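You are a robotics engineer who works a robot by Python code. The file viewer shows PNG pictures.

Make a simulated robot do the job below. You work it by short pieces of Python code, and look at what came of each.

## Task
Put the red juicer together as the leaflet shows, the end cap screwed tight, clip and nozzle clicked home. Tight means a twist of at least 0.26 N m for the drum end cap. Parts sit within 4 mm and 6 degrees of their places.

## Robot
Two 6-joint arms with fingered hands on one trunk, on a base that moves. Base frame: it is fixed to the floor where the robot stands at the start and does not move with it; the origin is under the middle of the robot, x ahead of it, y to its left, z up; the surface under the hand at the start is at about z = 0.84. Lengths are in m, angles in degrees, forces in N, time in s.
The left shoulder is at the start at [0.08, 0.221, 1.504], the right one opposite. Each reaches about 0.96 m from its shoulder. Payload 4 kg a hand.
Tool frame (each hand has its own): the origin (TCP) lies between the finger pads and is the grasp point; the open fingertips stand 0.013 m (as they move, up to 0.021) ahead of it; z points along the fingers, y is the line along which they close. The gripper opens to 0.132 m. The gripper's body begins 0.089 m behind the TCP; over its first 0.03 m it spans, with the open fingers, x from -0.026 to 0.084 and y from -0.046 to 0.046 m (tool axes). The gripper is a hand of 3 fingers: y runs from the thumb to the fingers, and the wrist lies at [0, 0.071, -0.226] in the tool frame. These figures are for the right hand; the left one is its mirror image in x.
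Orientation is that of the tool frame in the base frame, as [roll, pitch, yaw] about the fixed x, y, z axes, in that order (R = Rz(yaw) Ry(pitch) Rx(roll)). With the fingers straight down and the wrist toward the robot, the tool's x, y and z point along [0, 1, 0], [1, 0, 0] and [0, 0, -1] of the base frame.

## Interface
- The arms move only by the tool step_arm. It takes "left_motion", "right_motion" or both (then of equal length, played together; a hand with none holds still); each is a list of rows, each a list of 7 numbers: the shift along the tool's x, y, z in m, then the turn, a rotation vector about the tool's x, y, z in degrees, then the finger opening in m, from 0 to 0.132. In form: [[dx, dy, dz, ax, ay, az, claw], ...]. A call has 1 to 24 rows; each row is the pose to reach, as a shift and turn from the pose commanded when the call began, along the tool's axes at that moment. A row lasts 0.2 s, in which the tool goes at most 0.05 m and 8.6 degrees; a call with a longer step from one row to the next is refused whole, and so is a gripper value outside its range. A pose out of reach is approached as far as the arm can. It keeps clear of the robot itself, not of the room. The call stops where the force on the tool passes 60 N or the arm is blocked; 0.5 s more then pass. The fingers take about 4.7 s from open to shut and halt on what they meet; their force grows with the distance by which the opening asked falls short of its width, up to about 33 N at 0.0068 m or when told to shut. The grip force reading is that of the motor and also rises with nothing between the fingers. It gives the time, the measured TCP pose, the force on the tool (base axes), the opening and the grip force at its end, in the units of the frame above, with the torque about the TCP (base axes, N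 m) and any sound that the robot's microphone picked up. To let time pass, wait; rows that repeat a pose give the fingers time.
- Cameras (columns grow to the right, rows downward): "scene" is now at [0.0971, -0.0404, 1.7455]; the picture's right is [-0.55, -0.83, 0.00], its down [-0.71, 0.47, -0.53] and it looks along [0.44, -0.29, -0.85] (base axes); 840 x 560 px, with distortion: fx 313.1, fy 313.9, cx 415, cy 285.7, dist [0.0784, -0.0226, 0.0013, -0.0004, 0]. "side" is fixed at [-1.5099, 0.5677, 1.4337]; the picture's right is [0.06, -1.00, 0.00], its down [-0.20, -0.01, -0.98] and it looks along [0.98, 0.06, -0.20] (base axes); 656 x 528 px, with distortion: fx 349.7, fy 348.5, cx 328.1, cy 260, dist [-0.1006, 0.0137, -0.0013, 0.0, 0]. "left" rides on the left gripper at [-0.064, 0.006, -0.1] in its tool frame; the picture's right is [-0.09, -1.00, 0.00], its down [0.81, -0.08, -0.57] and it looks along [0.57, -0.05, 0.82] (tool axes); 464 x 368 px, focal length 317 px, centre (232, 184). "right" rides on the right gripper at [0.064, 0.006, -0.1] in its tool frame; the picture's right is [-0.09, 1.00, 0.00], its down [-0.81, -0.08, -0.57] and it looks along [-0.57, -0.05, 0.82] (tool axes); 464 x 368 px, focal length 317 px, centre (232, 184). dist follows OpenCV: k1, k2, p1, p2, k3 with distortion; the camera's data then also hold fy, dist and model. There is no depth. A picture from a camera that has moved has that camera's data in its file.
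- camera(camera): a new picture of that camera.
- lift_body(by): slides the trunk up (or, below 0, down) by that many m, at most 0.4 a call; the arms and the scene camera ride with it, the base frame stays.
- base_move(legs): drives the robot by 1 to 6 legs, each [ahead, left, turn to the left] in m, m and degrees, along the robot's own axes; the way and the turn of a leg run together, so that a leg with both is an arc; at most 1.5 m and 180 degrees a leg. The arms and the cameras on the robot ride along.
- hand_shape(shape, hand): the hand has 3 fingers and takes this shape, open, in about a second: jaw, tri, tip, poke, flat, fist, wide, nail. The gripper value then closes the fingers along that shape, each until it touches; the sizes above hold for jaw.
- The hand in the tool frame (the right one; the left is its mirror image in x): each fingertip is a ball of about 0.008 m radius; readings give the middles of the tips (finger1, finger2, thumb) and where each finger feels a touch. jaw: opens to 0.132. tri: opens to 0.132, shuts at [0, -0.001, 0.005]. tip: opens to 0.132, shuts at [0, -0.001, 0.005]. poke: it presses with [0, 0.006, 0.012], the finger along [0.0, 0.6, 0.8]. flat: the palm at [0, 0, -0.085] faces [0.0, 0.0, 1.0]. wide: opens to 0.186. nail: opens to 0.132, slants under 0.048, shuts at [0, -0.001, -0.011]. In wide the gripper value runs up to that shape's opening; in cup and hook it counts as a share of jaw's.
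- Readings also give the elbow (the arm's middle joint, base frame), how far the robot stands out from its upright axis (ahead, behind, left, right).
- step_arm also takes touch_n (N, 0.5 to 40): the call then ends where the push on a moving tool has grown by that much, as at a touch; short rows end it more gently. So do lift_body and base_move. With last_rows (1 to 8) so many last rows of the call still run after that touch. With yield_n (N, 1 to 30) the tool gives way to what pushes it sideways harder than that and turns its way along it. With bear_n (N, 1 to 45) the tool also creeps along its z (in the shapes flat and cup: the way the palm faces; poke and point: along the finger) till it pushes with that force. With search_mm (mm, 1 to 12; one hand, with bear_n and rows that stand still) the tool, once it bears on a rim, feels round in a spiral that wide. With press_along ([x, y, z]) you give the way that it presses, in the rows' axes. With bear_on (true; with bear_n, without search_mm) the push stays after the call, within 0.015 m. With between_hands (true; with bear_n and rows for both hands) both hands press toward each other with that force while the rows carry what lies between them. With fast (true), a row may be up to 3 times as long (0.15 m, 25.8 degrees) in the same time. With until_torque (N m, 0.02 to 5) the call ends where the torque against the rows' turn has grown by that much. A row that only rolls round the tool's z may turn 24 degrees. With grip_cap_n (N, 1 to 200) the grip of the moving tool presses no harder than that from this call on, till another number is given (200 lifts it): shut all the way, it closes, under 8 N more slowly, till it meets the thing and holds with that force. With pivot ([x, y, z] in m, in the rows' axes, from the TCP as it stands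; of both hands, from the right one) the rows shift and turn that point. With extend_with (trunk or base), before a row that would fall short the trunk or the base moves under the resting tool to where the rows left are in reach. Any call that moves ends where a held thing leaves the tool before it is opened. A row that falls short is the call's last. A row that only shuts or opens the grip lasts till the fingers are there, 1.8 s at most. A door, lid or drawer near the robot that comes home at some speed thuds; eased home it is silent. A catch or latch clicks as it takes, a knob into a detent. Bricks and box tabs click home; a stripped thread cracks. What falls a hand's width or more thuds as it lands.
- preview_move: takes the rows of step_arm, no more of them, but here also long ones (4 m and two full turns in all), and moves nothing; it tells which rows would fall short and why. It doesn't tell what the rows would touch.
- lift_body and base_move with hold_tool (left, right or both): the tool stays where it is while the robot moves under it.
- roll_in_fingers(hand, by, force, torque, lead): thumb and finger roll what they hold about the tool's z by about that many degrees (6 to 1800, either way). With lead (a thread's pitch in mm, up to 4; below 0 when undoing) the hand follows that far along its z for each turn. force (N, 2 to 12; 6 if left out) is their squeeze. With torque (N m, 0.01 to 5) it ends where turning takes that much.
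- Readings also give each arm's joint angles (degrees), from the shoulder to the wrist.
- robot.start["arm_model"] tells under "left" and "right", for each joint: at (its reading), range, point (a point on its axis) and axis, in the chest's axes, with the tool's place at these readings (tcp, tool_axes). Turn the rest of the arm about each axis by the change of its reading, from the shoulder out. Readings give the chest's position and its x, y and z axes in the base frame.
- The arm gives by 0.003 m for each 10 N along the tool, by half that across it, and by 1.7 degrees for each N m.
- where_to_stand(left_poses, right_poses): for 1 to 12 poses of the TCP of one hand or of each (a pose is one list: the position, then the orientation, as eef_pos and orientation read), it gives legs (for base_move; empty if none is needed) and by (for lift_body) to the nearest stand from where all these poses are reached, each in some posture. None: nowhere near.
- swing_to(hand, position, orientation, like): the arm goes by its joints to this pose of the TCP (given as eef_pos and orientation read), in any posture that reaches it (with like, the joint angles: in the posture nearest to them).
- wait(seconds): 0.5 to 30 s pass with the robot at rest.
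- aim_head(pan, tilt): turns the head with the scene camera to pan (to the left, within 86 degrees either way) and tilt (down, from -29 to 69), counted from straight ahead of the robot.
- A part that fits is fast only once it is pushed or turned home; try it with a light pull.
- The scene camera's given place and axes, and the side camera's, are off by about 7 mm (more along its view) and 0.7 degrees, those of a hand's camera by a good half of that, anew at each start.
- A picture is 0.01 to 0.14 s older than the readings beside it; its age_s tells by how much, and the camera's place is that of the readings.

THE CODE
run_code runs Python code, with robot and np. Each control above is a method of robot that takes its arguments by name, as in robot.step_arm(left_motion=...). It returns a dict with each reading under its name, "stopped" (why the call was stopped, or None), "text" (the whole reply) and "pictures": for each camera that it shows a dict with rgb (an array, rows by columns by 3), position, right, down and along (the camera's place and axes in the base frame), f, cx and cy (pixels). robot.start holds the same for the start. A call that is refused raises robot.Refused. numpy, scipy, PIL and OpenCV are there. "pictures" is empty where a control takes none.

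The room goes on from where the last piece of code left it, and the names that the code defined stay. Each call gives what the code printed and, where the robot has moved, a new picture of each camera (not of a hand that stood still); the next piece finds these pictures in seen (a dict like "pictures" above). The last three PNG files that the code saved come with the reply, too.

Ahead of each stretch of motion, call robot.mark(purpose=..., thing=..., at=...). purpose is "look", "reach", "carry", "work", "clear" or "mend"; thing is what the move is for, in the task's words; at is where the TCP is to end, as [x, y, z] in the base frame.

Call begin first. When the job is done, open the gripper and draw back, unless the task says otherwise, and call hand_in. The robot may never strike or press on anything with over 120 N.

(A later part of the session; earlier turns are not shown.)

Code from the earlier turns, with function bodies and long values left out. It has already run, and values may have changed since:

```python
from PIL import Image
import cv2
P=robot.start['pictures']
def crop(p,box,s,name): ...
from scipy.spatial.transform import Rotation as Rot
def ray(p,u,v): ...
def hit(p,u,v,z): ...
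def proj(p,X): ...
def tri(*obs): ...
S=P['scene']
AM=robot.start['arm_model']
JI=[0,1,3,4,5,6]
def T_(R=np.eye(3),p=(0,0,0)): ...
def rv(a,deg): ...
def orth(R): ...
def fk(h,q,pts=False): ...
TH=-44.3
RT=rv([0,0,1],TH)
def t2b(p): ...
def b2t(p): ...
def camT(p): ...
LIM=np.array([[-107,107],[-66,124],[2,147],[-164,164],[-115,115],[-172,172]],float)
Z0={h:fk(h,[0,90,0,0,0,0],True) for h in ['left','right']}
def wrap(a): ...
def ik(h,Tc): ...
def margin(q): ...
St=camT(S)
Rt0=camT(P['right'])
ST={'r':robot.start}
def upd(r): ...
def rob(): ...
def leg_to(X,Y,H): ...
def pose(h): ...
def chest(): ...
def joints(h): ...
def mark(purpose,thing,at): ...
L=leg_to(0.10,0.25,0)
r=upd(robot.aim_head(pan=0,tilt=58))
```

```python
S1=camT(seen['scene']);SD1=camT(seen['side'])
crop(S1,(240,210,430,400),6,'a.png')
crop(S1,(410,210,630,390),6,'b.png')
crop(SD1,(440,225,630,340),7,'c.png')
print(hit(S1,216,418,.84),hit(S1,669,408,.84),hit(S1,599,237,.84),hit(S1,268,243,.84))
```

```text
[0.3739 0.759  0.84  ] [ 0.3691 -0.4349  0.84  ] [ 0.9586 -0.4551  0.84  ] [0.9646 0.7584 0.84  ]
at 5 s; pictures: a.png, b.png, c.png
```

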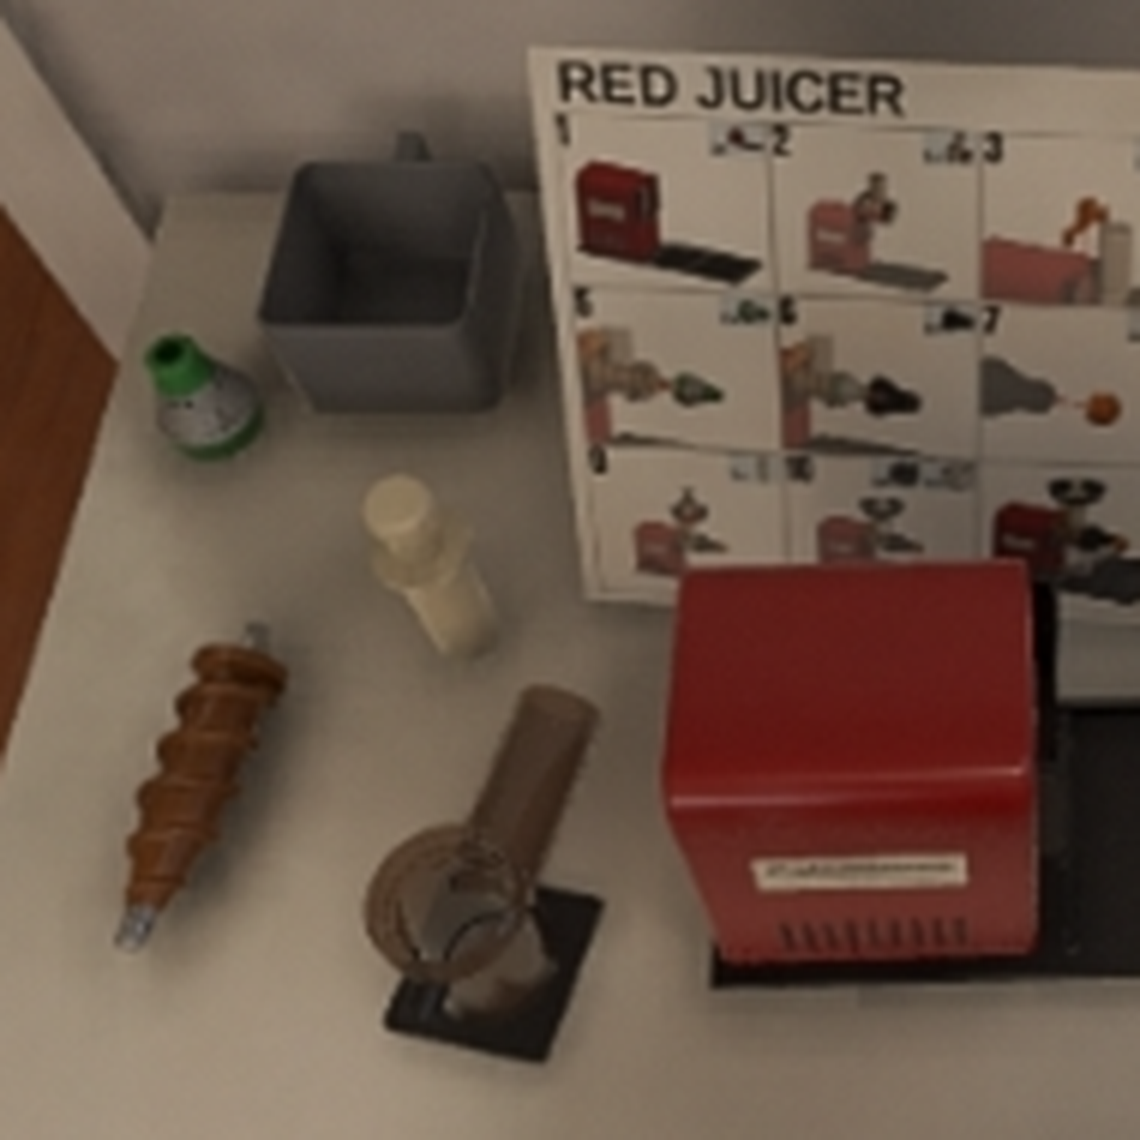

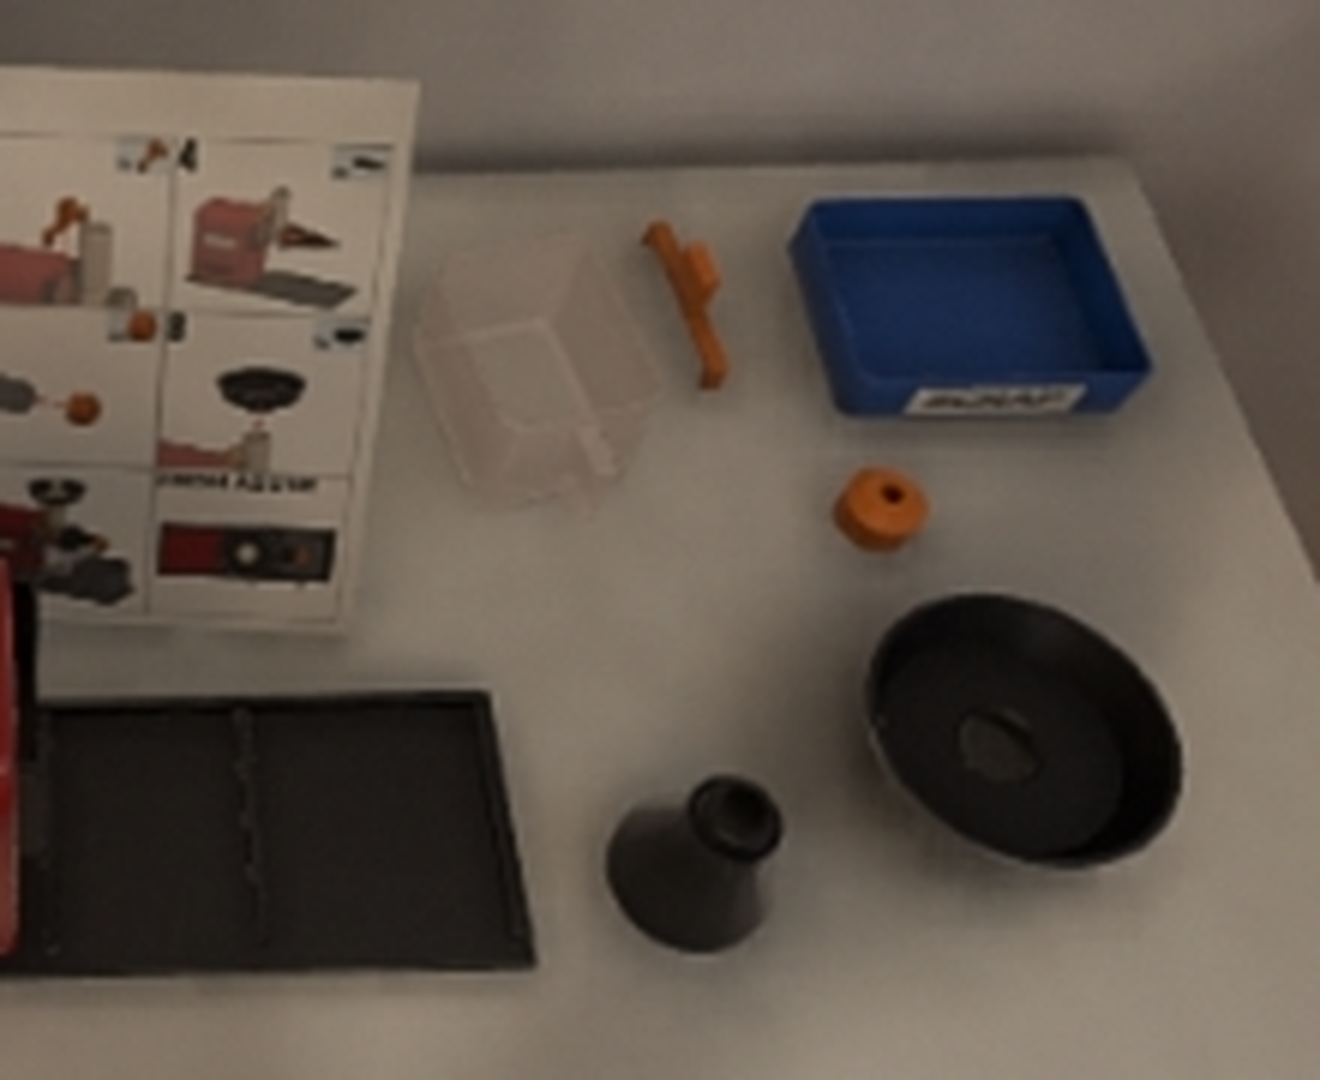

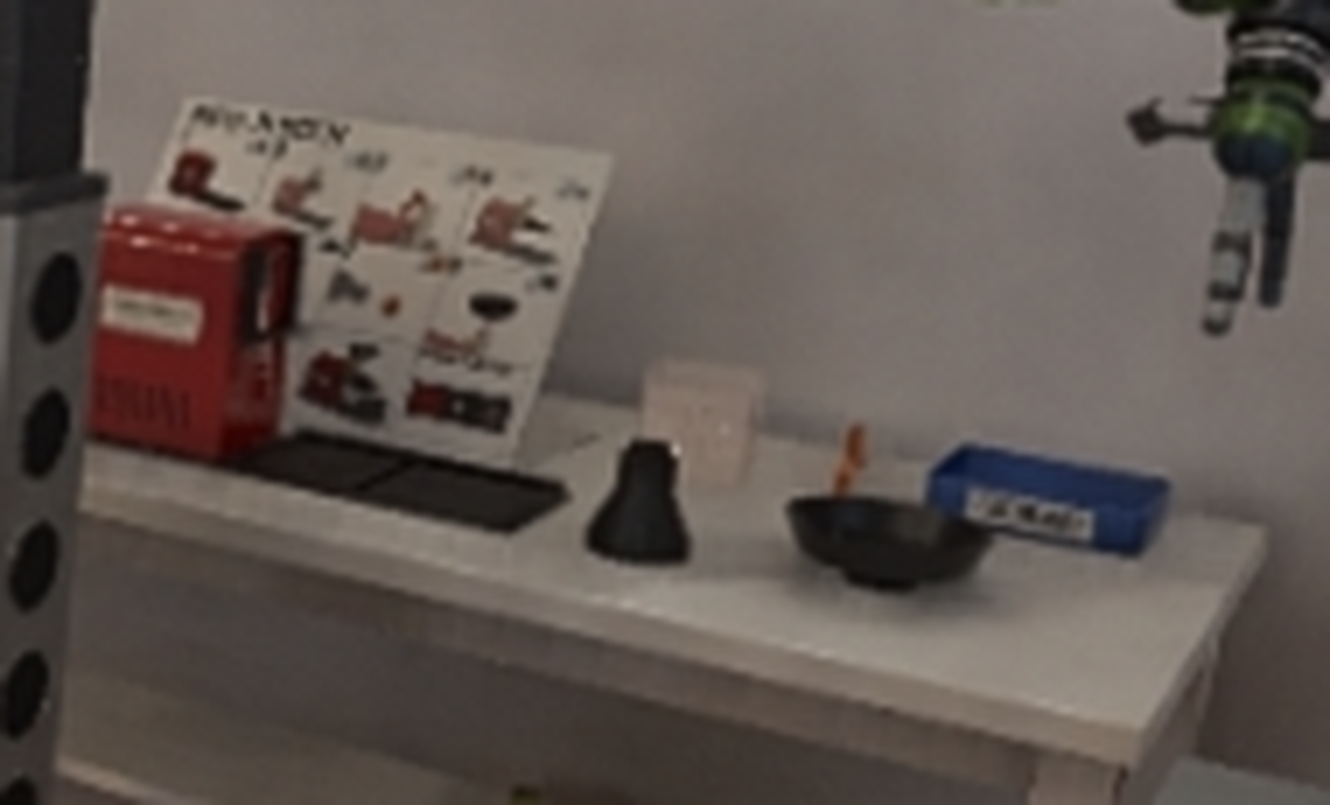

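```python
from scipy.spatial.transform import Slerp
def U(v): v=np.array(v,float);return v/np.linalg.norm(v)
def Rzy(z,y):
    z=U(z);y=np.array(y,float);y=U(y-z*(y@z));return np.stack([np.cross(y,z),y,z],1)
inv=np.linalg.inv
def rotd(R): return Rot.from_matrix(R).as_rotvec(degrees=True)
def iknear(h,T,q0=None,C=None):
    C=chest() if C is None else C;q0=joints(h) if q0 is None else q0
    s=ik(h,inv(C)@T)
    if not s: return None
    s=[q0+wrap(q-q0) for q in s]
    return min(s,key=lambda q:np.abs(q-q0).sum())
def ikall(h,T,C=None):
    C=chest() if C is None else C
    return [q for q in ik(h,inv(C)@T) if margin(q)>0]
def chestat(X,Y,H,z=1.503): return T_(rv([0,0,1],H),[X+0.003,Y,z])
print('motor',tri((St,314,284),(S1,351,341)),tri((St,325,255),(S1,354,305)),tri((St,377,262),(S1,411.5,303.5)),tri((St,368,292),(S1,412,340)))
print('leaf',tri((St,322,175),(S1,328.3,217.7)),tri((St,457.5,201),(S1,480,223.5)),tri((St,439.5,290),(S1,467.5,315.5)))
print('drumtop',tri((St,286,297),(S1,314.7,360.5)),'chute',tri((St,311,274),(S1,333.5,327)))
print('pushertop',tri((St,293,241),(S1,306.5,294.3)),'screen',tri((St,271.3,216),(S1,268,268.5)),'cap',tri((St,486,325),(S1,532.7,346.3)))
OBS={'table':([0.37,-0.45,0.5],[0.97,0.76,0.84]),'wall':([0.97,-2,0],[1.1,0.80,3]),
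 'motor':([0.48,0.22,0.84],[0.60,0.385,1.05]),'leaf1':([0.65,0.045,0.84],[0.72,0.46,0.97]),'leaf2':([0.69,0.045,0.97],[0.76,0.46,1.06]),'leaf3':([0.73,0.045,1.06],[0.80,0.46,1.14]),
 'pusher':([0.64,0.52,.84],[0.69,0.57,.97]),'grey':([.80,.54,.84],[.94,.67,.94]),'screen':([.78,.675,.84],[.84,.735,.92]),'cap':([.48,-.13,.84],[.55,-.055,.93]),'hopper':([.48,-.33,.84],[.63,-.18,.90]),'clear':([.72,-.11,.84],[.86,0,.93])}
def hand_spheres(h,T,w=0.132):
    s=1 if h=='right' else -1;a=w/2+0.008
    L=[(0.012,a,0.005,.009),(-0.012,a,0.005,.009),(0,-a,0.004,.009)]
    for zz,yy in ((-0.025,0.55*a+0.025),(-0.055,0.25*a+0.032),(-0.085,0.033)):
        L+=[(0.013,yy,zz,.012),(-0.013,yy,zz,.012),(0,-yy,zz,.012)]
    L+=[(0,0.018,-0.115,.03),(0,-0.018,-0.115,.03),(0.066*s,0.006,-0.103,.02),(0.04*s,0.01,-0.12,.015),(0,0.015,-0.155,.04),(0,0.04,-0.19,.04),(0,0.071,-0.226,.05)]
    L=np.array(L);return L[:,:3]@T[:3,:3].T+T[:3,3],L[:,3]
def clearance(h,T,q=None,w=0.132,C=None,skip=(),extra=None):
    c,r=hand_spheres(h,T,w)
    if extra is not None:
        e=np.array(extra);c=np.vstack([c,e[:,:3]@T[:3,:3].T+T[:3,3]]);r=np.r_[r,e[:,3]]
    if q is not None:
        C=chest() if C is None else C
        ps=fk(h,q,True)[1]@C[:3,:3].T+C[:3,3]
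        c=np.vstack([c,np.linspace(ps[2],ps[4],6)]);r=np.r_[r,np.linspace(.06,.045,6)]
    best=(9,None)
    for n,(lo,hi) in OBS.items():
        if n in skip: continue
        d=np.linalg.norm(np.maximum(0,np.maximum(np.array(lo)-c,c-np.array(hi))),axis=1)-r
        if d.min()<best[0]: best=(round(float(d.min()),4),n,int(d.argmin()))
    return best
def interp(A,B,s):
    return T_(A[:3,:3]@Rot.from_rotvec(s*rotd(A[:3,:3].T@B[:3,:3]),degrees=True).as_matrix(),A[:3,3]*(1-s)+B[:3,3]*s)
def dist(A,B,v,wv): return max(np.linalg.norm(A[:3,3]-B[:3,3])/v,np.linalg.norm(rotd(A[:3,:3].T@B[:3,:3]))/wv)
def resample(D,v=0.04,wv=7.5,ease=True):
    cs=np.r_[0,np.cumsum([dist(a,b,v,wv)+1e-9 for a,b in zip(D[:-1],D[1:])])]
    tot=cs[-1];n=max(1,int(np.ceil(tot-1e-6)));sp=np.ones(n)
    if ease and tot>1.5:
        n=int(np.ceil(tot+1));sp=np.ones(n);sp[0]=sp[-1]=0.5
    ss=np.cumsum(sp)/sp.sum()*tot;out=[]
    for s in ss:
        i=min(len(D)-2,np.searchsorted(cs,s)-1);out.append(interp(D[i],D[i+1],min(1,(s-cs[i])/(cs[i+1]-cs[i]))))
    return out
def cpath(W,v=0.04,wv=7.5,blend=0.35,ease=True):
    D=[W[0]]
    for i in range(1,len(W)-1):
        a=interp(W[i],W[i-1],blend);b=interp(W[i],W[i+1],blend)
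        D+=[interp(interp(a,W[i],s),interp(W[i],b,s),s) for s in np.linspace(0,1,9)]
    return resample(D+[W[-1]],v,wv,ease)
def jdense(h,q0,q1,C=None,n=40):
    C=chest() if C is None else C
    return [C@fk(h,q0+(q1-q0)*s) for s in np.linspace(0,1,n)]
def check(h,Ts,w=0.132,C=None,q0=None,skip=(),extra=None,verbose=False):
    q=joints(h) if q0 is None else q0;mm=(999,);cl=(9,);mj=0
    for i,T in enumerate(Ts):
        qn=iknear(h,T,q,C)
        if qn is None: print('row',i,'out of reach');return None
        mj=max(mj,np.abs(qn-q).max());q=qn;c=clearance(h,T,q,w,C,skip,extra)
        if margin(q)<mm[0]: mm=(round(margin(q),1),i)
        if c[0]<cl[0]: cl=c+(i,)
        if verbose: print(i,T[:3,3],q.round(0),c)
    print('rows',len(Ts),'margin',mm,'clear',cl,'max joint step',round(mj,1),'end',q.round(0));return q
CMD={}
WID={'left':0.132,'right':0.132}
def rows_of(T0,Ts,ws):
    out=[]
    for T,w in zip(Ts,ws):
        D=inv(T0)@T;out.append([float(x) for x in (*D[:3,3],*rotd(D[:3,:3]),w)])
    return out
def show(h):
    r=ST['r'];T=pose(h)
    print(h,'t',r['time'],'stopped:',r['stopped'],'| p',T[:3,3],'z',T[:3,2].round(3),'y',T[:3,1].round(3),'| F',b2t(r[h+'_wrist_force']).round(1),'M',b2t(r[h+'_moment']).round(2),'w',r[h+'_width'],'g',r[h+'_grip_force'],'q',joints(h))
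    known=('time','left_','right_','trunk','robot x','stands','chest','head')
    for l in r['text'].split('\n'):
        if not l.startswith(known) or 'touch' in l or 'mean' in l: print('   >',l)
def play(h,Ts,w=None,T0=None,quiet=False,**kw):
    n=len(Ts)
    if w is None: ws=[WID[h]]*n
    elif np.isscalar(w): ws=[w]*n
    else: ws=list(w)
    T0=CMD.get(h,None) if T0 is None else T0
    if T0 is None: T0=pose(h)
    k=int(np.ceil(n/24));m=int(np.ceil(n/k))
    for i in range(0,n,m):
        r=upd(robot.step_arm(**{h+'_motion':rows_of(T0,Ts[i:i+m],ws[i:i+m])},**kw))
        T0=Ts[i:i+m][-1];CMD[h]=T0;WID[h]=ws[i:i+m][-1]
        if r['stopped'] or any(a in kw for a in ('bear_n','yield_n')):
            CMD[h]=None;T0=pose(h)
            if r['stopped']: break
    if not quiet:
        show(h);E=pose(h);print('   err',((E[:3,3]-Ts[-1][:3,3])*1000).round(1),rotd(E[:3,:3]@Ts[-1][:3,:3].T).round(2))
    return r
Tl=T_(Rzy([np.cos(np.radians(22)),np.sin(np.radians(22)),0.02],[0,-1,0]),[0.53,0.16,1.115])
print(ikall('right',Tl))
q1=iknear('right',Tl)
Ts=cpath([pose('right'),Tl]);check('right',Ts,verbose=True)
```

```text
motor (array([0.4958, 0.3906, 1.0236]), [0.002590449877291966, 0.002590449877292064]) (array([0.5873, 0.3887, 1.0361]), [0.0031740527390346795, 0.0031740527390344453]) (array([0.5917, 0.2407, 1.0326]), [0.0009014701298359456, 0.0009014701298360328]) (array([0.495 , 0.2413, 1.0263]), [0.0002564408007645412, 0.0002564408007644622])
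leaf (array([0.8264, 0.4642, 1.1047]), [0.0016786434992386303, 0.0016786434992386596]) (array([0.8001, 0.0468, 1.1002]), [0.0003973608916081785, 0.0003973608916080825]) (array([0.6532, 0.0597, 0.8346]), [0.0009709895723556326, 0.0009709895723554564])
drumtop (array([0.4834, 0.4976, 0.9358]), [0.00018743817480486828, 0.00018743817480492802]) chute (array([0.5843, 0.4643, 0.9196]), [0.0005490006261182149, 0.0005490006261182386])
pushertop (array([0.665 , 0.5388, 0.9683]), [0.00125948611963842, 0.0012594861196384888]) screen (array([0.8059, 0.7003, 0.9024]), [0.00011075640201768624, 0.00011075640201775416]) cap (array([ 0.5152, -0.0918,  0.9134]), [0.00025384219061873016, 0.0002538421906185708])
[array([  2.1881, -30.9379, 118.6754,  91.7336, -65.9063,  -4.0443])]
0 [ 0.6031 -0.4315  1.086 ] [  42.   59.   32.  -26. -121.  -49.] (0.1959, 'hopper', 2)
1 [ 0.5983 -0.3933  1.0879] [  42.   51.   49.  -21. -131.  -49.] (0.1774, 'hopper', 2)
2 [ 0.5936 -0.3552  1.0898] [  42.   45.   60.  -13. -138.  -46.] (0.1681, 'hopper', 2)
3 [ 0.5889 -0.317   1.0916] [  42.   40.   69.   -4. -144.  -40.] (0.1668, 'hopper', 2)
4 [ 0.5842 -0.2788  1.0935] [  42.   34.   78.    8. -147.  -31.] (0.1664, 'hopper', 2)
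5 [ 0.5795 -0.2407  1.0954] [  42.   29.   85.   22. -149.  -20.] (0.1577, 'cap', 2)
6 [ 0.5748 -0.2025  1.0972] [  42.   24.   92.   35. -149.   -9.] (0.1422, 'cap', 2)
7 [ 0.5701 -0.1644  1.0991] [  42.   18.   98.   47. -146.    1.] (0.1389, 'cap', 2)
8 [ 0.5653 -0.1262  1.101 ] [  42.   12.  104.   57. -142.    8.] (0.141, 'cap', 2)
9 [ 0.5606 -0.088   1.1029] [  41.    6.  109.   64. -136.   13.] (0.1447, 'cap', 2)
10 [ 0.5559 -0.0499  1.1047] [  39.   -0.  113.   69. -130.   15.] (0.158, 'cap', 2)
11 [ 0.5512 -0.0117  1.1066] [  37.   -7.  117.   72. -122.   15.] (0.1447, 'leaf2', 0)
12 [0.5465 0.0264 1.1085] [  34.  -14.  119.   75. -113.   13.] (0.1272, 'leaf2', 1)
13 [0.5418 0.0646 1.1103] [  28.  -20.  121.   78. -103.   10.] (0.0943, 'motor', 2)
14 [0.5371 0.1028 1.1122] [ 21. -25. 121.  82. -90.   6.] (0.0655, 'motor', 2)
15 [0.5324 0.1409 1.1141] [  9. -30. 120.  88. -75.  -0.] (0.0531, 'motor', 2)
16 [0.53  0.16  1.115] [  2. -31. 119.  92. -66.  -4.] (0.0525, 'motor', 5)
rows 17 margin (-34.2, 5) clear (0.0525, 'motor', 5, 16) max joint step 16.2 end [  2. -31. 119.  92. -66.  -4.]
at 5 s; pictures: none, as the robot has not moved
```

```python
OBS['motor']=([0.48,0.22,0.84],[0.60,0.395,1.04])
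OBS['leaf1']=([0.65,0.045,0.84],[0.73,0.48,0.93]);OBS['leaf2']=([0.70,0.045,0.93],[0.78,0.475,1.02]);OBS['leaf3']=([0.75,0.04,1.02],[0.83,0.47,1.11])
Ts=resample(jdense('right',joints('right'),q1),0.045,8);check('right',Ts,verbose=True)
cd=np.array([np.cos(np.radians(-18)),np.sin(np.radians(-18)),0]);yl=np.array([-cd[1],cd[0],0])
for st in [(0.094,0.2445,-1.5,1.503),(0.1,0.45,0,1.503),(0.1,0.45,0,1.58),(0.05,0.5,0,1.503),(0.1,0.1,30,1.503)]:
    C=chestat(*st);print(st)
    for s in (1,-1):
        print(' ',s,'grasp',np.round(ikall('right',T_(Rzy([0,0,-1],s*yl),[0.483,0.498,0.925]),C)).tolist(),'mount',np.round(ikall('right',T_(Rzy([0,1,0],[-s,0,0]),[0.54,0.145,0.99]),C)).tolist(),np.round(ikall('right',T_(Rzy([0,1,0],[-s,0,0]),[0.54,0.145,1.09]),C)).tolist())
```

```text
0 [ 0.6136 -0.4388  1.0719] [  41.   62.   24.  -26. -114.  -46.] (0.1877, 'hopper', 2)
1 [ 0.6374 -0.4123  1.0449] [  39.   58.   28.  -21. -112.  -45.] (0.146, 'hopper', 2)
2 [ 0.6599 -0.383   1.0196] [  38.   54.   32.  -16. -110.  -43.] (0.1043, 'hopper', 2)
3 [ 0.6805 -0.3505  0.9967] [  36.   50.   36.  -11. -108.  -41.] (0.0653, 'hopper', 2)
4 [ 0.6989 -0.3152  0.9762] [  34.   46.   41.   -5. -106.  -39.] (0.0366, 'hopper', 2)
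5 [ 0.7147 -0.2773  0.9586] [  32.   41.   45.    0. -103.  -37.] (0.0212, 'hopper', 2)
6 [ 0.7272 -0.2368  0.9443] [  30.   37.   50.    6. -101.  -35.] (0.0271, 'hopper', 2)
7 [ 0.736  -0.1942  0.9338] [ 28.  32.  55.  12. -99. -33.] (0.0292, 'hopper', 5)
8 [ 0.7403 -0.1501  0.9275] [ 26.  27.  60.  19. -96. -30.] (0.0296, 'table', 2)
9 [ 0.7397 -0.1054  0.9259] [ 24.  22.  65.  25. -93. -28.] (0.0206, 'clear', 2)
10 [ 0.7339 -0.0612  0.9292] [ 22.  16.  71.  32. -90. -26.] (0.0223, 'clear', 2)
11 [ 0.7227 -0.0187  0.9375] [ 20.  11.  76.  39. -88. -23.] (0.0211, 'leaf1', 2)
12 [0.7064 0.0207 0.9507] [ 17.   5.  82.  46. -85. -21.] (-0.0115, 'leaf1', 5)
13 [0.6855 0.0561 0.9684] [ 15.  -0.  88.  53. -82. -18.] (-0.009, 'leaf1', 2)
14 [0.6609 0.0867 0.9898] [ 13.  -6.  93.  60. -79. -16.] (0.0061, 'leaf2', 1)
15 [0.6335 0.1121 1.0144] [ 10. -12.  99.  67. -76. -13.] (0.0236, 'leaf2', 1)
16 [0.6041 0.1321 1.0416] [  8. -17. 105.  74. -73. -10.] (0.0146, 'motor', 2)
17 [0.574  0.147  1.0705] [  6. -23. 110.  82. -70.  -8.] (0.0069, 'motor', 2)
18 [0.5441 0.1572 1.1004] [  3. -28. 116.  88. -67.  -5.] (0.0443, 'motor', 5)
19 [0.5295 0.1607 1.1155] [  2. -31. 119.  92. -66.  -4.] (0.0627, 'motor', 5)
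rows 20 margin (0.8, 0) clear (-0.0115, 'leaf1', 5, 12) max joint step 7.2 end [  2. -31. 119.  92. -66.  -4.]
(0.094, 0.2445, -1.5, 1.503)
  1 grasp [] mount [[17.0, -5.0, 78.0, 97.0, -69.0, 162.0], [17.0, -5.0, 78.0, -83.0, 69.0, -18.0]] [[17.0, -9.0, 99.0, -90.0, 68.0, -0.0]]
  -1 grasp [[-56.0, 19.0, 75.0, 14.0, -56.0, 158.0]] mount [] []
(0.1, 0.45, 0, 1.503)
  1 grasp [] mount [[47.0, 12.0, 57.0, 88.0, -96.0, 159.0], [47.0, 12.0, 57.0, -92.0, 96.0, -21.0]] [[47.0, 7.0, 82.0, -90.0, 97.0, -2.0]]
  -1 grasp [[-35.0, -5.0, 105.0, 25.0, -68.0, 141.0], [-35.0, -5.0, 105.0, -155.0, 68.0, -39.0]] mount [] []
(0.1, 0.45, 0, 1.58)
  1 grasp [] mount [] [[47.0, 10.0, 64.0, 88.0, -96.0, 164.0], [47.0, 10.0, 64.0, -92.0, 96.0, -16.0]]
  -1 grasp [[-35.0, -5.0, 92.0, 28.0, -56.0, 134.0], [-35.0, -5.0, 92.0, -152.0, 56.0, -46.0]] mount [] []
(0.05, 0.5, 0, 1.503)
  1 grasp [] mount [[47.0, 30.0, 29.0, 87.0, -95.0, 149.0], [47.0, 30.0, 29.0, -93.0, 95.0, -31.0]] [[47.0, 19.0, 65.0, -91.0, 96.0, -6.0]]
  -1 grasp [[-24.0, -3.0, 103.0, 30.0, -73.0, 130.0], [-24.0, -3.0, 103.0, -150.0, 73.0, -50.0]] mount [] []
(0.1, 0.1, 30, 1.503)
  1 grasp [] mount [[38.0, -24.0, 93.0, 102.0, -60.0, 156.0], [38.0, -24.0, 93.0, -78.0, 60.0, -24.0]] [[38.0, -29.0, 114.0, -87.0, 58.0, -6.0]]
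  -1 grasp [] mount [] []
at 5 s; pictures: none, as the robot has not moved
```

```python
from scipy.optimize import minimize
import time
def fkN(h,Q,C):
    m=AM[h];n=len(Q);R=np.tile(C[:3,:3],(n,1,1));t=np.tile(C[:3,3],(n,1));ps=[]
    for k,j in enumerate(JI):
        p=np.array(m['point'][j]);a=U(m['axis'][j]);K=np.array([[0,-a[2],a[1]],[a[2],0,-a[0]],[-a[1],a[0],0]])
        th=np.radians(Q[:,k]-m['at'][j])[:,None,None]
        Rj=np.eye(3)+np.sin(th)*K+(1-np.cos(th))*(K@K)
        ps.append(R@p+t);t=t+np.einsum('nij,nj->ni',R,p-Rj@p);R=R@Rj
    t=t+R@np.array(m['tcp']);R=R@orth(np.array(m['tool_axes']).T)
    return R,t,np.stack(ps,1)
def plan(h,q0,q1,C=None,w=0.132,extra=None,skip=(),clear=0.04,lm=4,d0=None,d1=None,N=31,wrot=0.12,keepup=None):
    """smooth joint path; d0/d1: leave / arrive directions"""
    C=chest() if C is None else C
    s=np.linspace(0,1,N);K=5;B=np.stack([np.sin((k+1)*np.pi*s)/(k+1) for k in range(K)],1)
    c0,r=hand_spheres(h,np.eye(4),w)
    if extra is not None: e=np.array(extra);c0=np.vstack([c0,e[:,:3]]);r=np.r_[r,e[:,3]]
    r=np.r_[r,np.linspace(.06,.045,5)];f=np.linspace(0,1,5)[None,:,None]
    lo=np.array([v[0] for k,v in OBS.items() if k not in skip]);hi=np.array([v[1] for k,v in OBS.items() if k not in skip])
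    def Qof(x): return q0+(q1-q0)*s[:,None]+B@x.reshape(K,6)*30
    def dd(R,t,ps):
        c=np.concatenate([np.einsum('nij,kj->nki',R,c0)+t[:,None],ps[:,2:3]*(1-f)+ps[:,4:5]*f],1)[:,:,None]
        e=np.maximum(lo-c,c-hi);return (np.linalg.norm(np.maximum(e,0),axis=3)+np.minimum(e.max(3),0)).min(2)-r
    D=dd(*fkN(h,np.array([q0,q1]),C))
    need=np.minimum(clear,np.minimum(D[0][None]+s[:,None]*0.3,D[1][None]+(1-s[:,None])*0.3))
    ml=np.minimum(lm,np.minimum(margin(q0)+s*20,margin(q1)+(1-s)*20))[:,None]
    def cost(x):
        Q=Qof(x);R,t,ps=fkN(h,Q,C);dt=np.diff(t,axis=0)
        c=N*((dt**2).sum()+wrot**2/2*(np.diff(R,axis=0)**2).sum()+0.08**2*(np.radians(np.diff(Q,axis=0))**2).sum())
        c+=30*(np.maximum(0,need-dd(R,t,ps))**2).sum()
        c+=0.01*(np.maximum(0,ml-np.minimum(Q-LIM[:,0],LIM[:,1]-Q))**2).sum()
        for d,v in ((d0,t[2]-t[0]),(d1,t[-1]-t[-3])):
            if d is not None: c+=100*((v-U(d)*max(np.linalg.norm(v),0.02))**2).sum()
        if keepup is not None: c+=keepup[1]*((R@np.array(keepup[0]))[:,:2]**2).mean()
        return c
    res=minimize(cost,np.zeros(K*6),method='L-BFGS-B',options=dict(maxiter=120))
    s2=np.linspace(0,1,90);Q=q0+(q1-q0)*s2[:,None]+np.stack([np.sin((k+1)*np.pi*s2)/(k+1) for k in range(K)],1)@res.x.reshape(K,6)*30
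    R,t,_=fkN(h,Q,C);return [T_(a,b) for a,b in zip(R,t)]
def cur(h): return CMD[h] if CMD.get(h) is not None else pose(h)
def qcur(h):
    q=iknear(h,cur(h));return joints(h) if q is None or np.abs(q-joints(h)).max()>8 else q
t0=time.time();D=plan('right',qcur('right'),q1,clear=0.06);print(time.time()-t0)
Ts=resample(D,0.045,8);check('right',Ts,verbose=True)
print(robot.preview_move(right_motion=rows_of(pose('right'),Ts[:24],[0.132]*24))['text'])
```

```text
3.8636605739593506
0 [ 0.6074 -0.4465  1.077 ] [  42.   61.   26.  -25. -115.  -49.] (0.195, 'hopper', 2)
1 [ 0.6188 -0.4362  1.0618] [  43.   57.   34.  -19. -114.  -51.] (0.1698, 'hopper', 2)
2 [ 0.6285 -0.4231  1.0501] [  44.   51.   42.  -13. -113.  -53.] (0.1456, 'hopper', 2)
3 [ 0.636  -0.4063  1.0411] [  45.   46.   50.   -6. -112.  -54.] (0.1211, 'hopper', 2)
4 [ 0.6407 -0.3845  1.0345] [  46.   40.   59.    1. -112.  -54.] (0.096, 'hopper', 2)
5 [ 0.642  -0.3566  1.0306] [  47.   34.   68.    9. -111.  -52.] (0.074, 'hopper', 2)
6 [ 0.6394 -0.3222  1.0302] [  48.   27.   76.   17. -111.  -49.] (0.0658, 'hopper', 2)
7 [ 0.6333 -0.282   1.0331] [  48.   20.   84.   25. -111.  -44.] (0.0661, 'hopper', 2)
8 [ 0.6255 -0.239   1.0387] [  47.   14.   90.   33. -111.  -38.] (0.0716, 'hopper', 2)
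9 [ 0.6179 -0.1961  1.0453] [  46.    8.   96.   40. -111.  -33.] (0.0662, 'cap', 2)
10 [ 0.6105 -0.1531  1.0523] [  45.    3.  101.   47. -109.  -28.] (0.0657, 'cap', 2)
11 [ 0.6023 -0.1104  1.0595] [  43.   -3.  105.   53. -107.  -23.] (0.0743, 'cap', 2)
12 [ 0.5926 -0.0681  1.0672] [  40.   -8.  109.   60. -103.  -19.] (0.0937, 'cap', 2)
13 [ 0.5816 -0.0262  1.0755] [ 37. -14. 112.  66. -98. -15.] (0.1216, 'cap', 13)
14 [0.5707 0.0155 1.0845] [ 32. -19. 114.  72. -93. -11.] (0.1318, 'motor', 2)
15 [0.5605 0.0573 1.0942] [ 25. -24. 116.  78. -86.  -9.] (0.0914, 'motor', 2)
16 [0.5504 0.0991 1.1041] [ 17. -27. 117.  83. -79.  -7.] (0.0631, 'motor', 2)
17 [0.5378 0.1405 1.1126] [  8. -30. 118.  89. -71.  -5.] (0.0592, 'motor', 2)
18 [0.5295 0.1607 1.1155] [  2. -31. 119.  92. -66.  -4.] (0.0627, 'motor', 5)
rows 19 margin (0.2, 0) clear (0.0592, 'motor', 2, 17) max joint step 9.7 end [  2. -31. 119.  92. -66.  -4.]
right hand would fall short: row 16, 17, 18, 19 (row 16: the arm would meet the robot's body; short by 0.007 m and 1.0 degrees; another posture of the arm reaches the last pose; with extend_with the robot looks for a place from which the rows are in reach)
right fingertips at the last pose, as now bent (base frame): [[0.467, -0.323, 1.128], [0.468, -0.323, 1.104], [0.523, -0.184, 1.114]]
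at 5 s; pictures: scene, side
```

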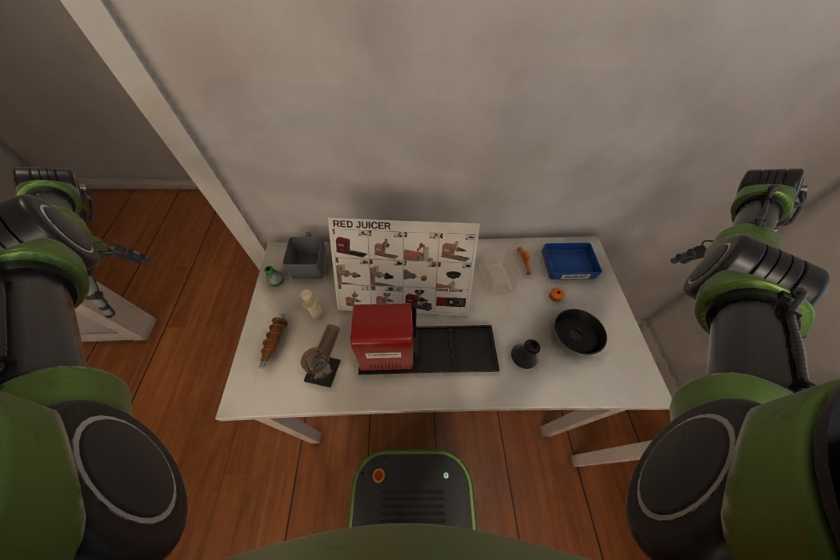

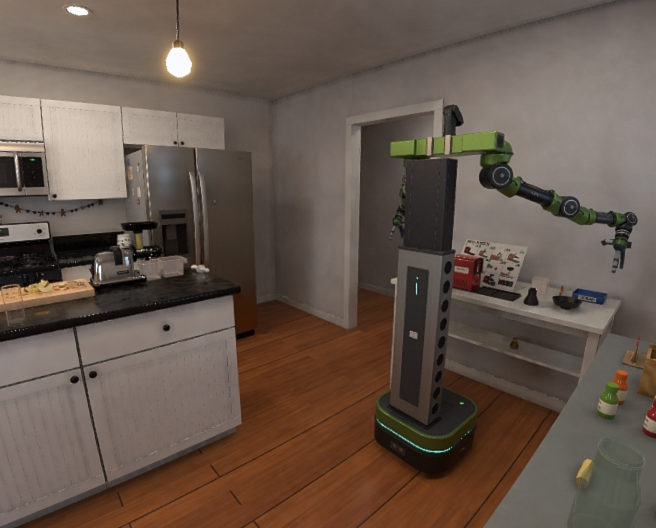

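```python
def handcam(h,T):
    s=1 if h=='right' else -1
    r0=robot.start;T0=T_(Rot.from_euler('xyz',r0[h+'_orientation'],degrees=True).as_matrix(),r0[h+'_eef_pos']);p=P[h];M=T@inv(T0)
    return dict(position=M[:3,:3]@p['position']+M[:3,3],right=M[:3,:3]@p['right'],down=M[:3,:3]@p['down'],along=M[:3,:3]@p['along'],f=317.4,cx=232,cy=184)
def prev(h,Ts,T0=None):
    T0=cur(h) if T0 is None else T0
    idx=np.unique(np.round(np.linspace(0,len(Ts)-1,min(24,len(Ts)))).astype(int))
    print(robot.preview_move(**{h+'_motion':rows_of(T0,[Ts[i] for i in idx],[WID[h]]*24)})['text'].split('\n')[0])
KP=[[.826,.464,1.105],[.80,.047,1.10],[.653,.06,.84],[.68,.47,.84],[.54,.23,.98]]
for yaw,pit,p in [(38,-3,[0.60,0.125,1.11]),(42,-5,[0.60,0.125,1.11]),(40,-8,[0.61,0.14,1.115])]:
    Tl=T_(Rzy([np.cos(np.radians(yaw)),np.sin(np.radians(yaw)),np.tan(np.radians(pit))],[np.sin(np.radians(yaw)),-np.cos(np.radians(yaw)),0]),p)
    print(ikall('right',Tl),proj(handcam('right',Tl),KP).round(0).tolist(),clearance('right',Tl),fk('right',iknear('right',Tl),True)[1][2])
```

```text
[array([ 15.4081, -10.6918, 105.9652,  88.2094, -95.2879,   6.8321])] [[137.0, 16.0], [522.0, 59.0], [354.0, 409.0], [109.0, 217.0], [75.0, 323.0]] (0.0687, 'motor', 2) [ 0.0451 -0.2123 -0.3753]
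[array([  16.1023,   -8.2354,  104.9883,   87.3366, -100.2256,    9.2209]), array([  16.1023,   -8.2354,  104.9883,  -92.6634,  100.2256, -170.7791])] [[155.0, 1.0], [553.0, 58.0], [353.0, 404.0], [123.0, 202.0], [83.0, 305.0]] (0.07, 'motor', 2) [ 0.0607 -0.2164 -0.3763]
[array([ 12.5298,  -8.4022, 107.9376,  84.7171, -95.3743,  14.0361]), array([  12.5298,   -8.4022,  107.9376,  -95.2829,   95.3743, -165.9639])] [[142.0, -8.0], [569.0, 65.0], [358.0, 406.0], [117.0, 202.0], [84.0, 327.0]] (0.0683, 'motor', 2) [ 0.0594 -0.2171 -0.3762]
at 5 s; pictures: none, as the robot has not moved
```

```python
KP=[[.805,.45,1.07],[.78,.06,1.07],[.66,.07,.85],[.685,.46,.85],[.50,.23,1.03],[.50,.23,.94]]
for yaw,pit,p in [(26,-8,[0.575,0.165,1.115]),(28,-12,[0.575,0.155,1.115]),(30,-10,[0.565,0.145,1.115]),(26,-12,[0.575,0.165,1.11])]:
    Tl=T_(Rzy([np.cos(np.radians(yaw)),np.sin(np.radians(yaw)),np.tan(np.radians(pit))],[np.sin(np.radians(yaw)),-np.cos(np.radians(yaw)),0]),p)
    print(ikall('right',Tl),proj(handcam('right',Tl),KP).round(0).tolist(),clearance('right',Tl),fk('right',iknear('right',Tl),True)[1][2])
```

```text
[array([  2.8397, -22.1007, 119.1767,  81.2395, -71.8077,  14.5024]), array([   2.8397,  -22.1007,  119.1767,  -98.7605,   71.8077, -165.4976])] [[108.0, 36.0], [476.0, 77.0], [377.0, 338.0], [102.0, 216.0], [58.0, 372.0], [121.0, 415.0]] (0.0654, 'motor', 2) [-0.0296 -0.2156 -0.3617]
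[array([  6.0379, -20.4697, 120.6069,  78.4262, -78.3195,  20.0395]), array([   6.0379,  -20.4697,  120.6069, -101.5738,   78.3195, -159.9605])] [[106.0, 12.0], [475.0, 64.0], [364.0, 319.0], [103.0, 194.0], [52.0, 344.0], [114.0, 383.0]] (0.0652, 'motor', 2) [-0.0189 -0.2108 -0.3646]
[array([  9.9608, -20.9596, 119.6683,  81.2572, -83.3482,  16.0471]), array([   9.9608,  -20.9596,  119.6683,  -98.7428,   83.3482, -163.9529])] [[119.0, 17.0], [470.0, 67.0], [361.0, 319.0], [110.0, 192.0], [52.0, 316.0], [112.0, 365.0]] (0.0658, 'motor', 2) [-0.0211 -0.2038 -0.3638]
[array([  2.5131, -21.6745, 120.63  ,  77.5208, -72.7438,  20.02  ]), array([   2.5131,  -21.6745,  120.63  , -102.4792,   72.7438, -159.98  ])] [[100.0, 11.0], [483.0, 56.0], [373.0, 317.0], [100.0, 198.0], [60.0, 357.0], [123.0, 393.0]] (0.0602, 'motor', 2) [-0.027  -0.2163 -0.3625]
at 5 s; pictures: none, as the robot has not moved
```

```python
for yaw,pit,p in [(26,-15,[0.565,0.13,1.125])]:
    Tl=T_(Rzy([np.cos(np.radians(yaw)),np.sin(np.radians(yaw)),np.tan(np.radians(pit))],[np.sin(np.radians(yaw)),-np.cos(np.radians(yaw)),0]),p)
    print(ikall('right',Tl),proj(handcam('right',Tl),KP).round(0).tolist(),clearance('right',Tl),fk('right',iknear('right',Tl),True)[1][2])
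D=plan('right',qcur('right'),ikall('right',Tl)[0],clear=0.06)
Ts=resample(D,0.045,8);check('right',Ts);prev('right',Ts)
for T in Ts[-6:]: print(proj(handcam('right',T),KP).round(0).tolist())
```

```text
[array([ 10.7504, -21.7488, 125.1058,  76.4029, -82.4907,  24.9347]), array([  10.7504,  -21.7488,  125.1058, -103.5971,   82.4907, -155.0653])] [[84.0, 2.0], [426.0, 52.0], [335.0, 287.0], [90.0, 182.0], [46.0, 312.0], [106.0, 349.0]] (0.0777, 'motor', 2) [-0.0257 -0.2015 -0.3624]
rows 18 margin (0.2, 0) clear (0.0699, 'hopper', 2, 6) max joint step 9.6 end [ 11. -22. 125.  77. -83.  25.]
every row is in reach
[[-262.0, -489.0], [202.0, -77.0], [57.0, 173.0], [-270.0, -93.0], [-1201.0, -232.0], [-550.0, 81.0]]
[[-149.0, -281.0], [242.0, -18.0], [118.0, 214.0], [-160.0, 15.0], [-586.0, 63.0], [-308.0, 198.0]]
[[-65.0, -155.0], [287.0, 21.0], [177.0, 245.0], [-75.0, 86.0], [-307.0, 187.0], [-152.0, 265.0]]
[[2.0, -72.0], [337.0, 47.0], [237.0, 269.0], [-3.0, 135.0], [-136.0, 257.0], [-37.0, 310.0]]
[[60.0, -16.0], [395.0, 57.0], [302.0, 285.0], [61.0, 170.0], [-7.0, 300.0], [62.0, 340.0]]
[[86.0, 3.0], [427.0, 53.0], [336.0, 289.0], [91.0, 182.0], [48.0, 312.0], [107.0, 349.0]]
at 5 s; pictures: scene, side
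```

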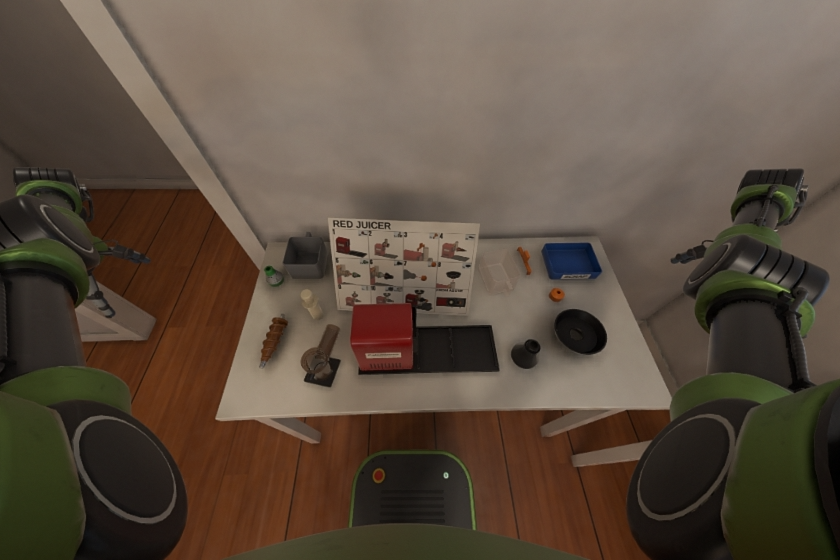

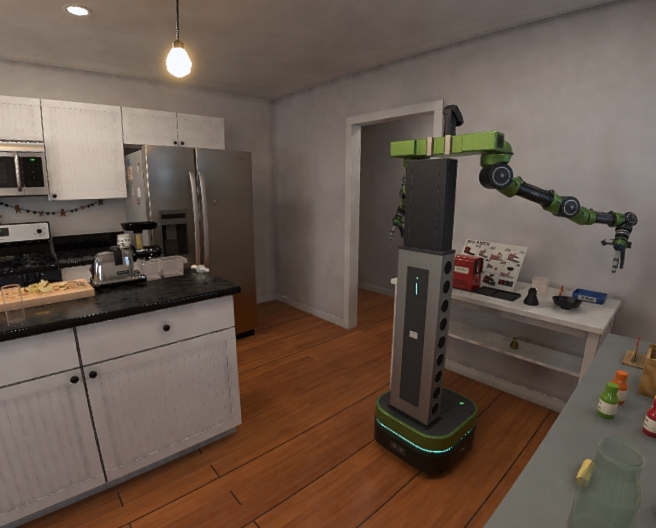

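```python
mark('look','leaflet',Tl[:3,3])
r=play('right',Ts)
print(r['pictures'].keys())
PIC={}
def snap(name,cam,n=4):
    ps=[robot.camera(camera=cam)['pictures'][cam] for _ in range(n)]
    p=camT(ps[-1]);p['rgb']=np.mean([a['rgb'] for a in ps],0).round().astype(np.uint8)
    p['Tl']=pose('left');p['Tr']=pose('right');PIC[name]=p;return p
def view(p,box=None,s=3,name='a.png',gamma=1.0,gain=1.0,pts=None,lines=None,grid=0):
    im=p['rgb'];box=(0,0,im.shape[1],im.shape[0]) if box is None else box
    im=np.clip(255*gain*(im/255.)**gamma,0,255).astype(np.uint8)
    im=Image.fromarray(im).crop(box);im=np.array(im.resize((int(im.width*s),int(im.height*s)),Image.BICUBIC))
    f=lambda uv:(int(round(((uv[0]-box[0]+0.5)*s-0.5)*16)),int(round(((uv[1]-box[1]+0.5)*s-0.5)*16)))
    if pts is not None:
        for uv in proj(p,pts): cv2.circle(im,f(uv),40,(0,255,0),1,cv2.LINE_AA,4)
    if lines is not None:
        for k,l in enumerate(lines):
            uv=np.clip(proj(p,l),-3000,3000)
            for a,b in zip(uv[:-1],uv[1:]): cv2.line(im,f(a),f(b),[(0,255,0),(0,255,255),(255,255,0),(255,0,255)][k%4],1,cv2.LINE_AA,4)
    Image.fromarray(im).save(name)
p=snap('leaf','right');view(p,None,3.3,gamma=0.75)
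```

```text
right t 5.6 stopped: None | p [ 0.6099 -0.4469  1.0751] z [ 0.063  0.025 -0.998] y [ 0.998 -0.019  0.063] | F [ 0.2 -0.2 -0.1] M [-0.02 -0.01  0.01] w 0.1317 g 0.1 q [  42.5   60.4   28.5  -25.5 -115.6  -49.2]
   > right hand out of reach, approached as far as the arm can: row 2 (row 2: joint 5 at its end (1 is at the shoulder); short by 0.022 m and 8.0 degrees)
   > right joints allow a turn about the tool's z of: [10.0, -120.0]
   err [  45.3 -577.7  -50.4] [-66.41  38.46  51.19]
dict_keys([])
at 6 s; pictures: scene, right, side, a.png
```

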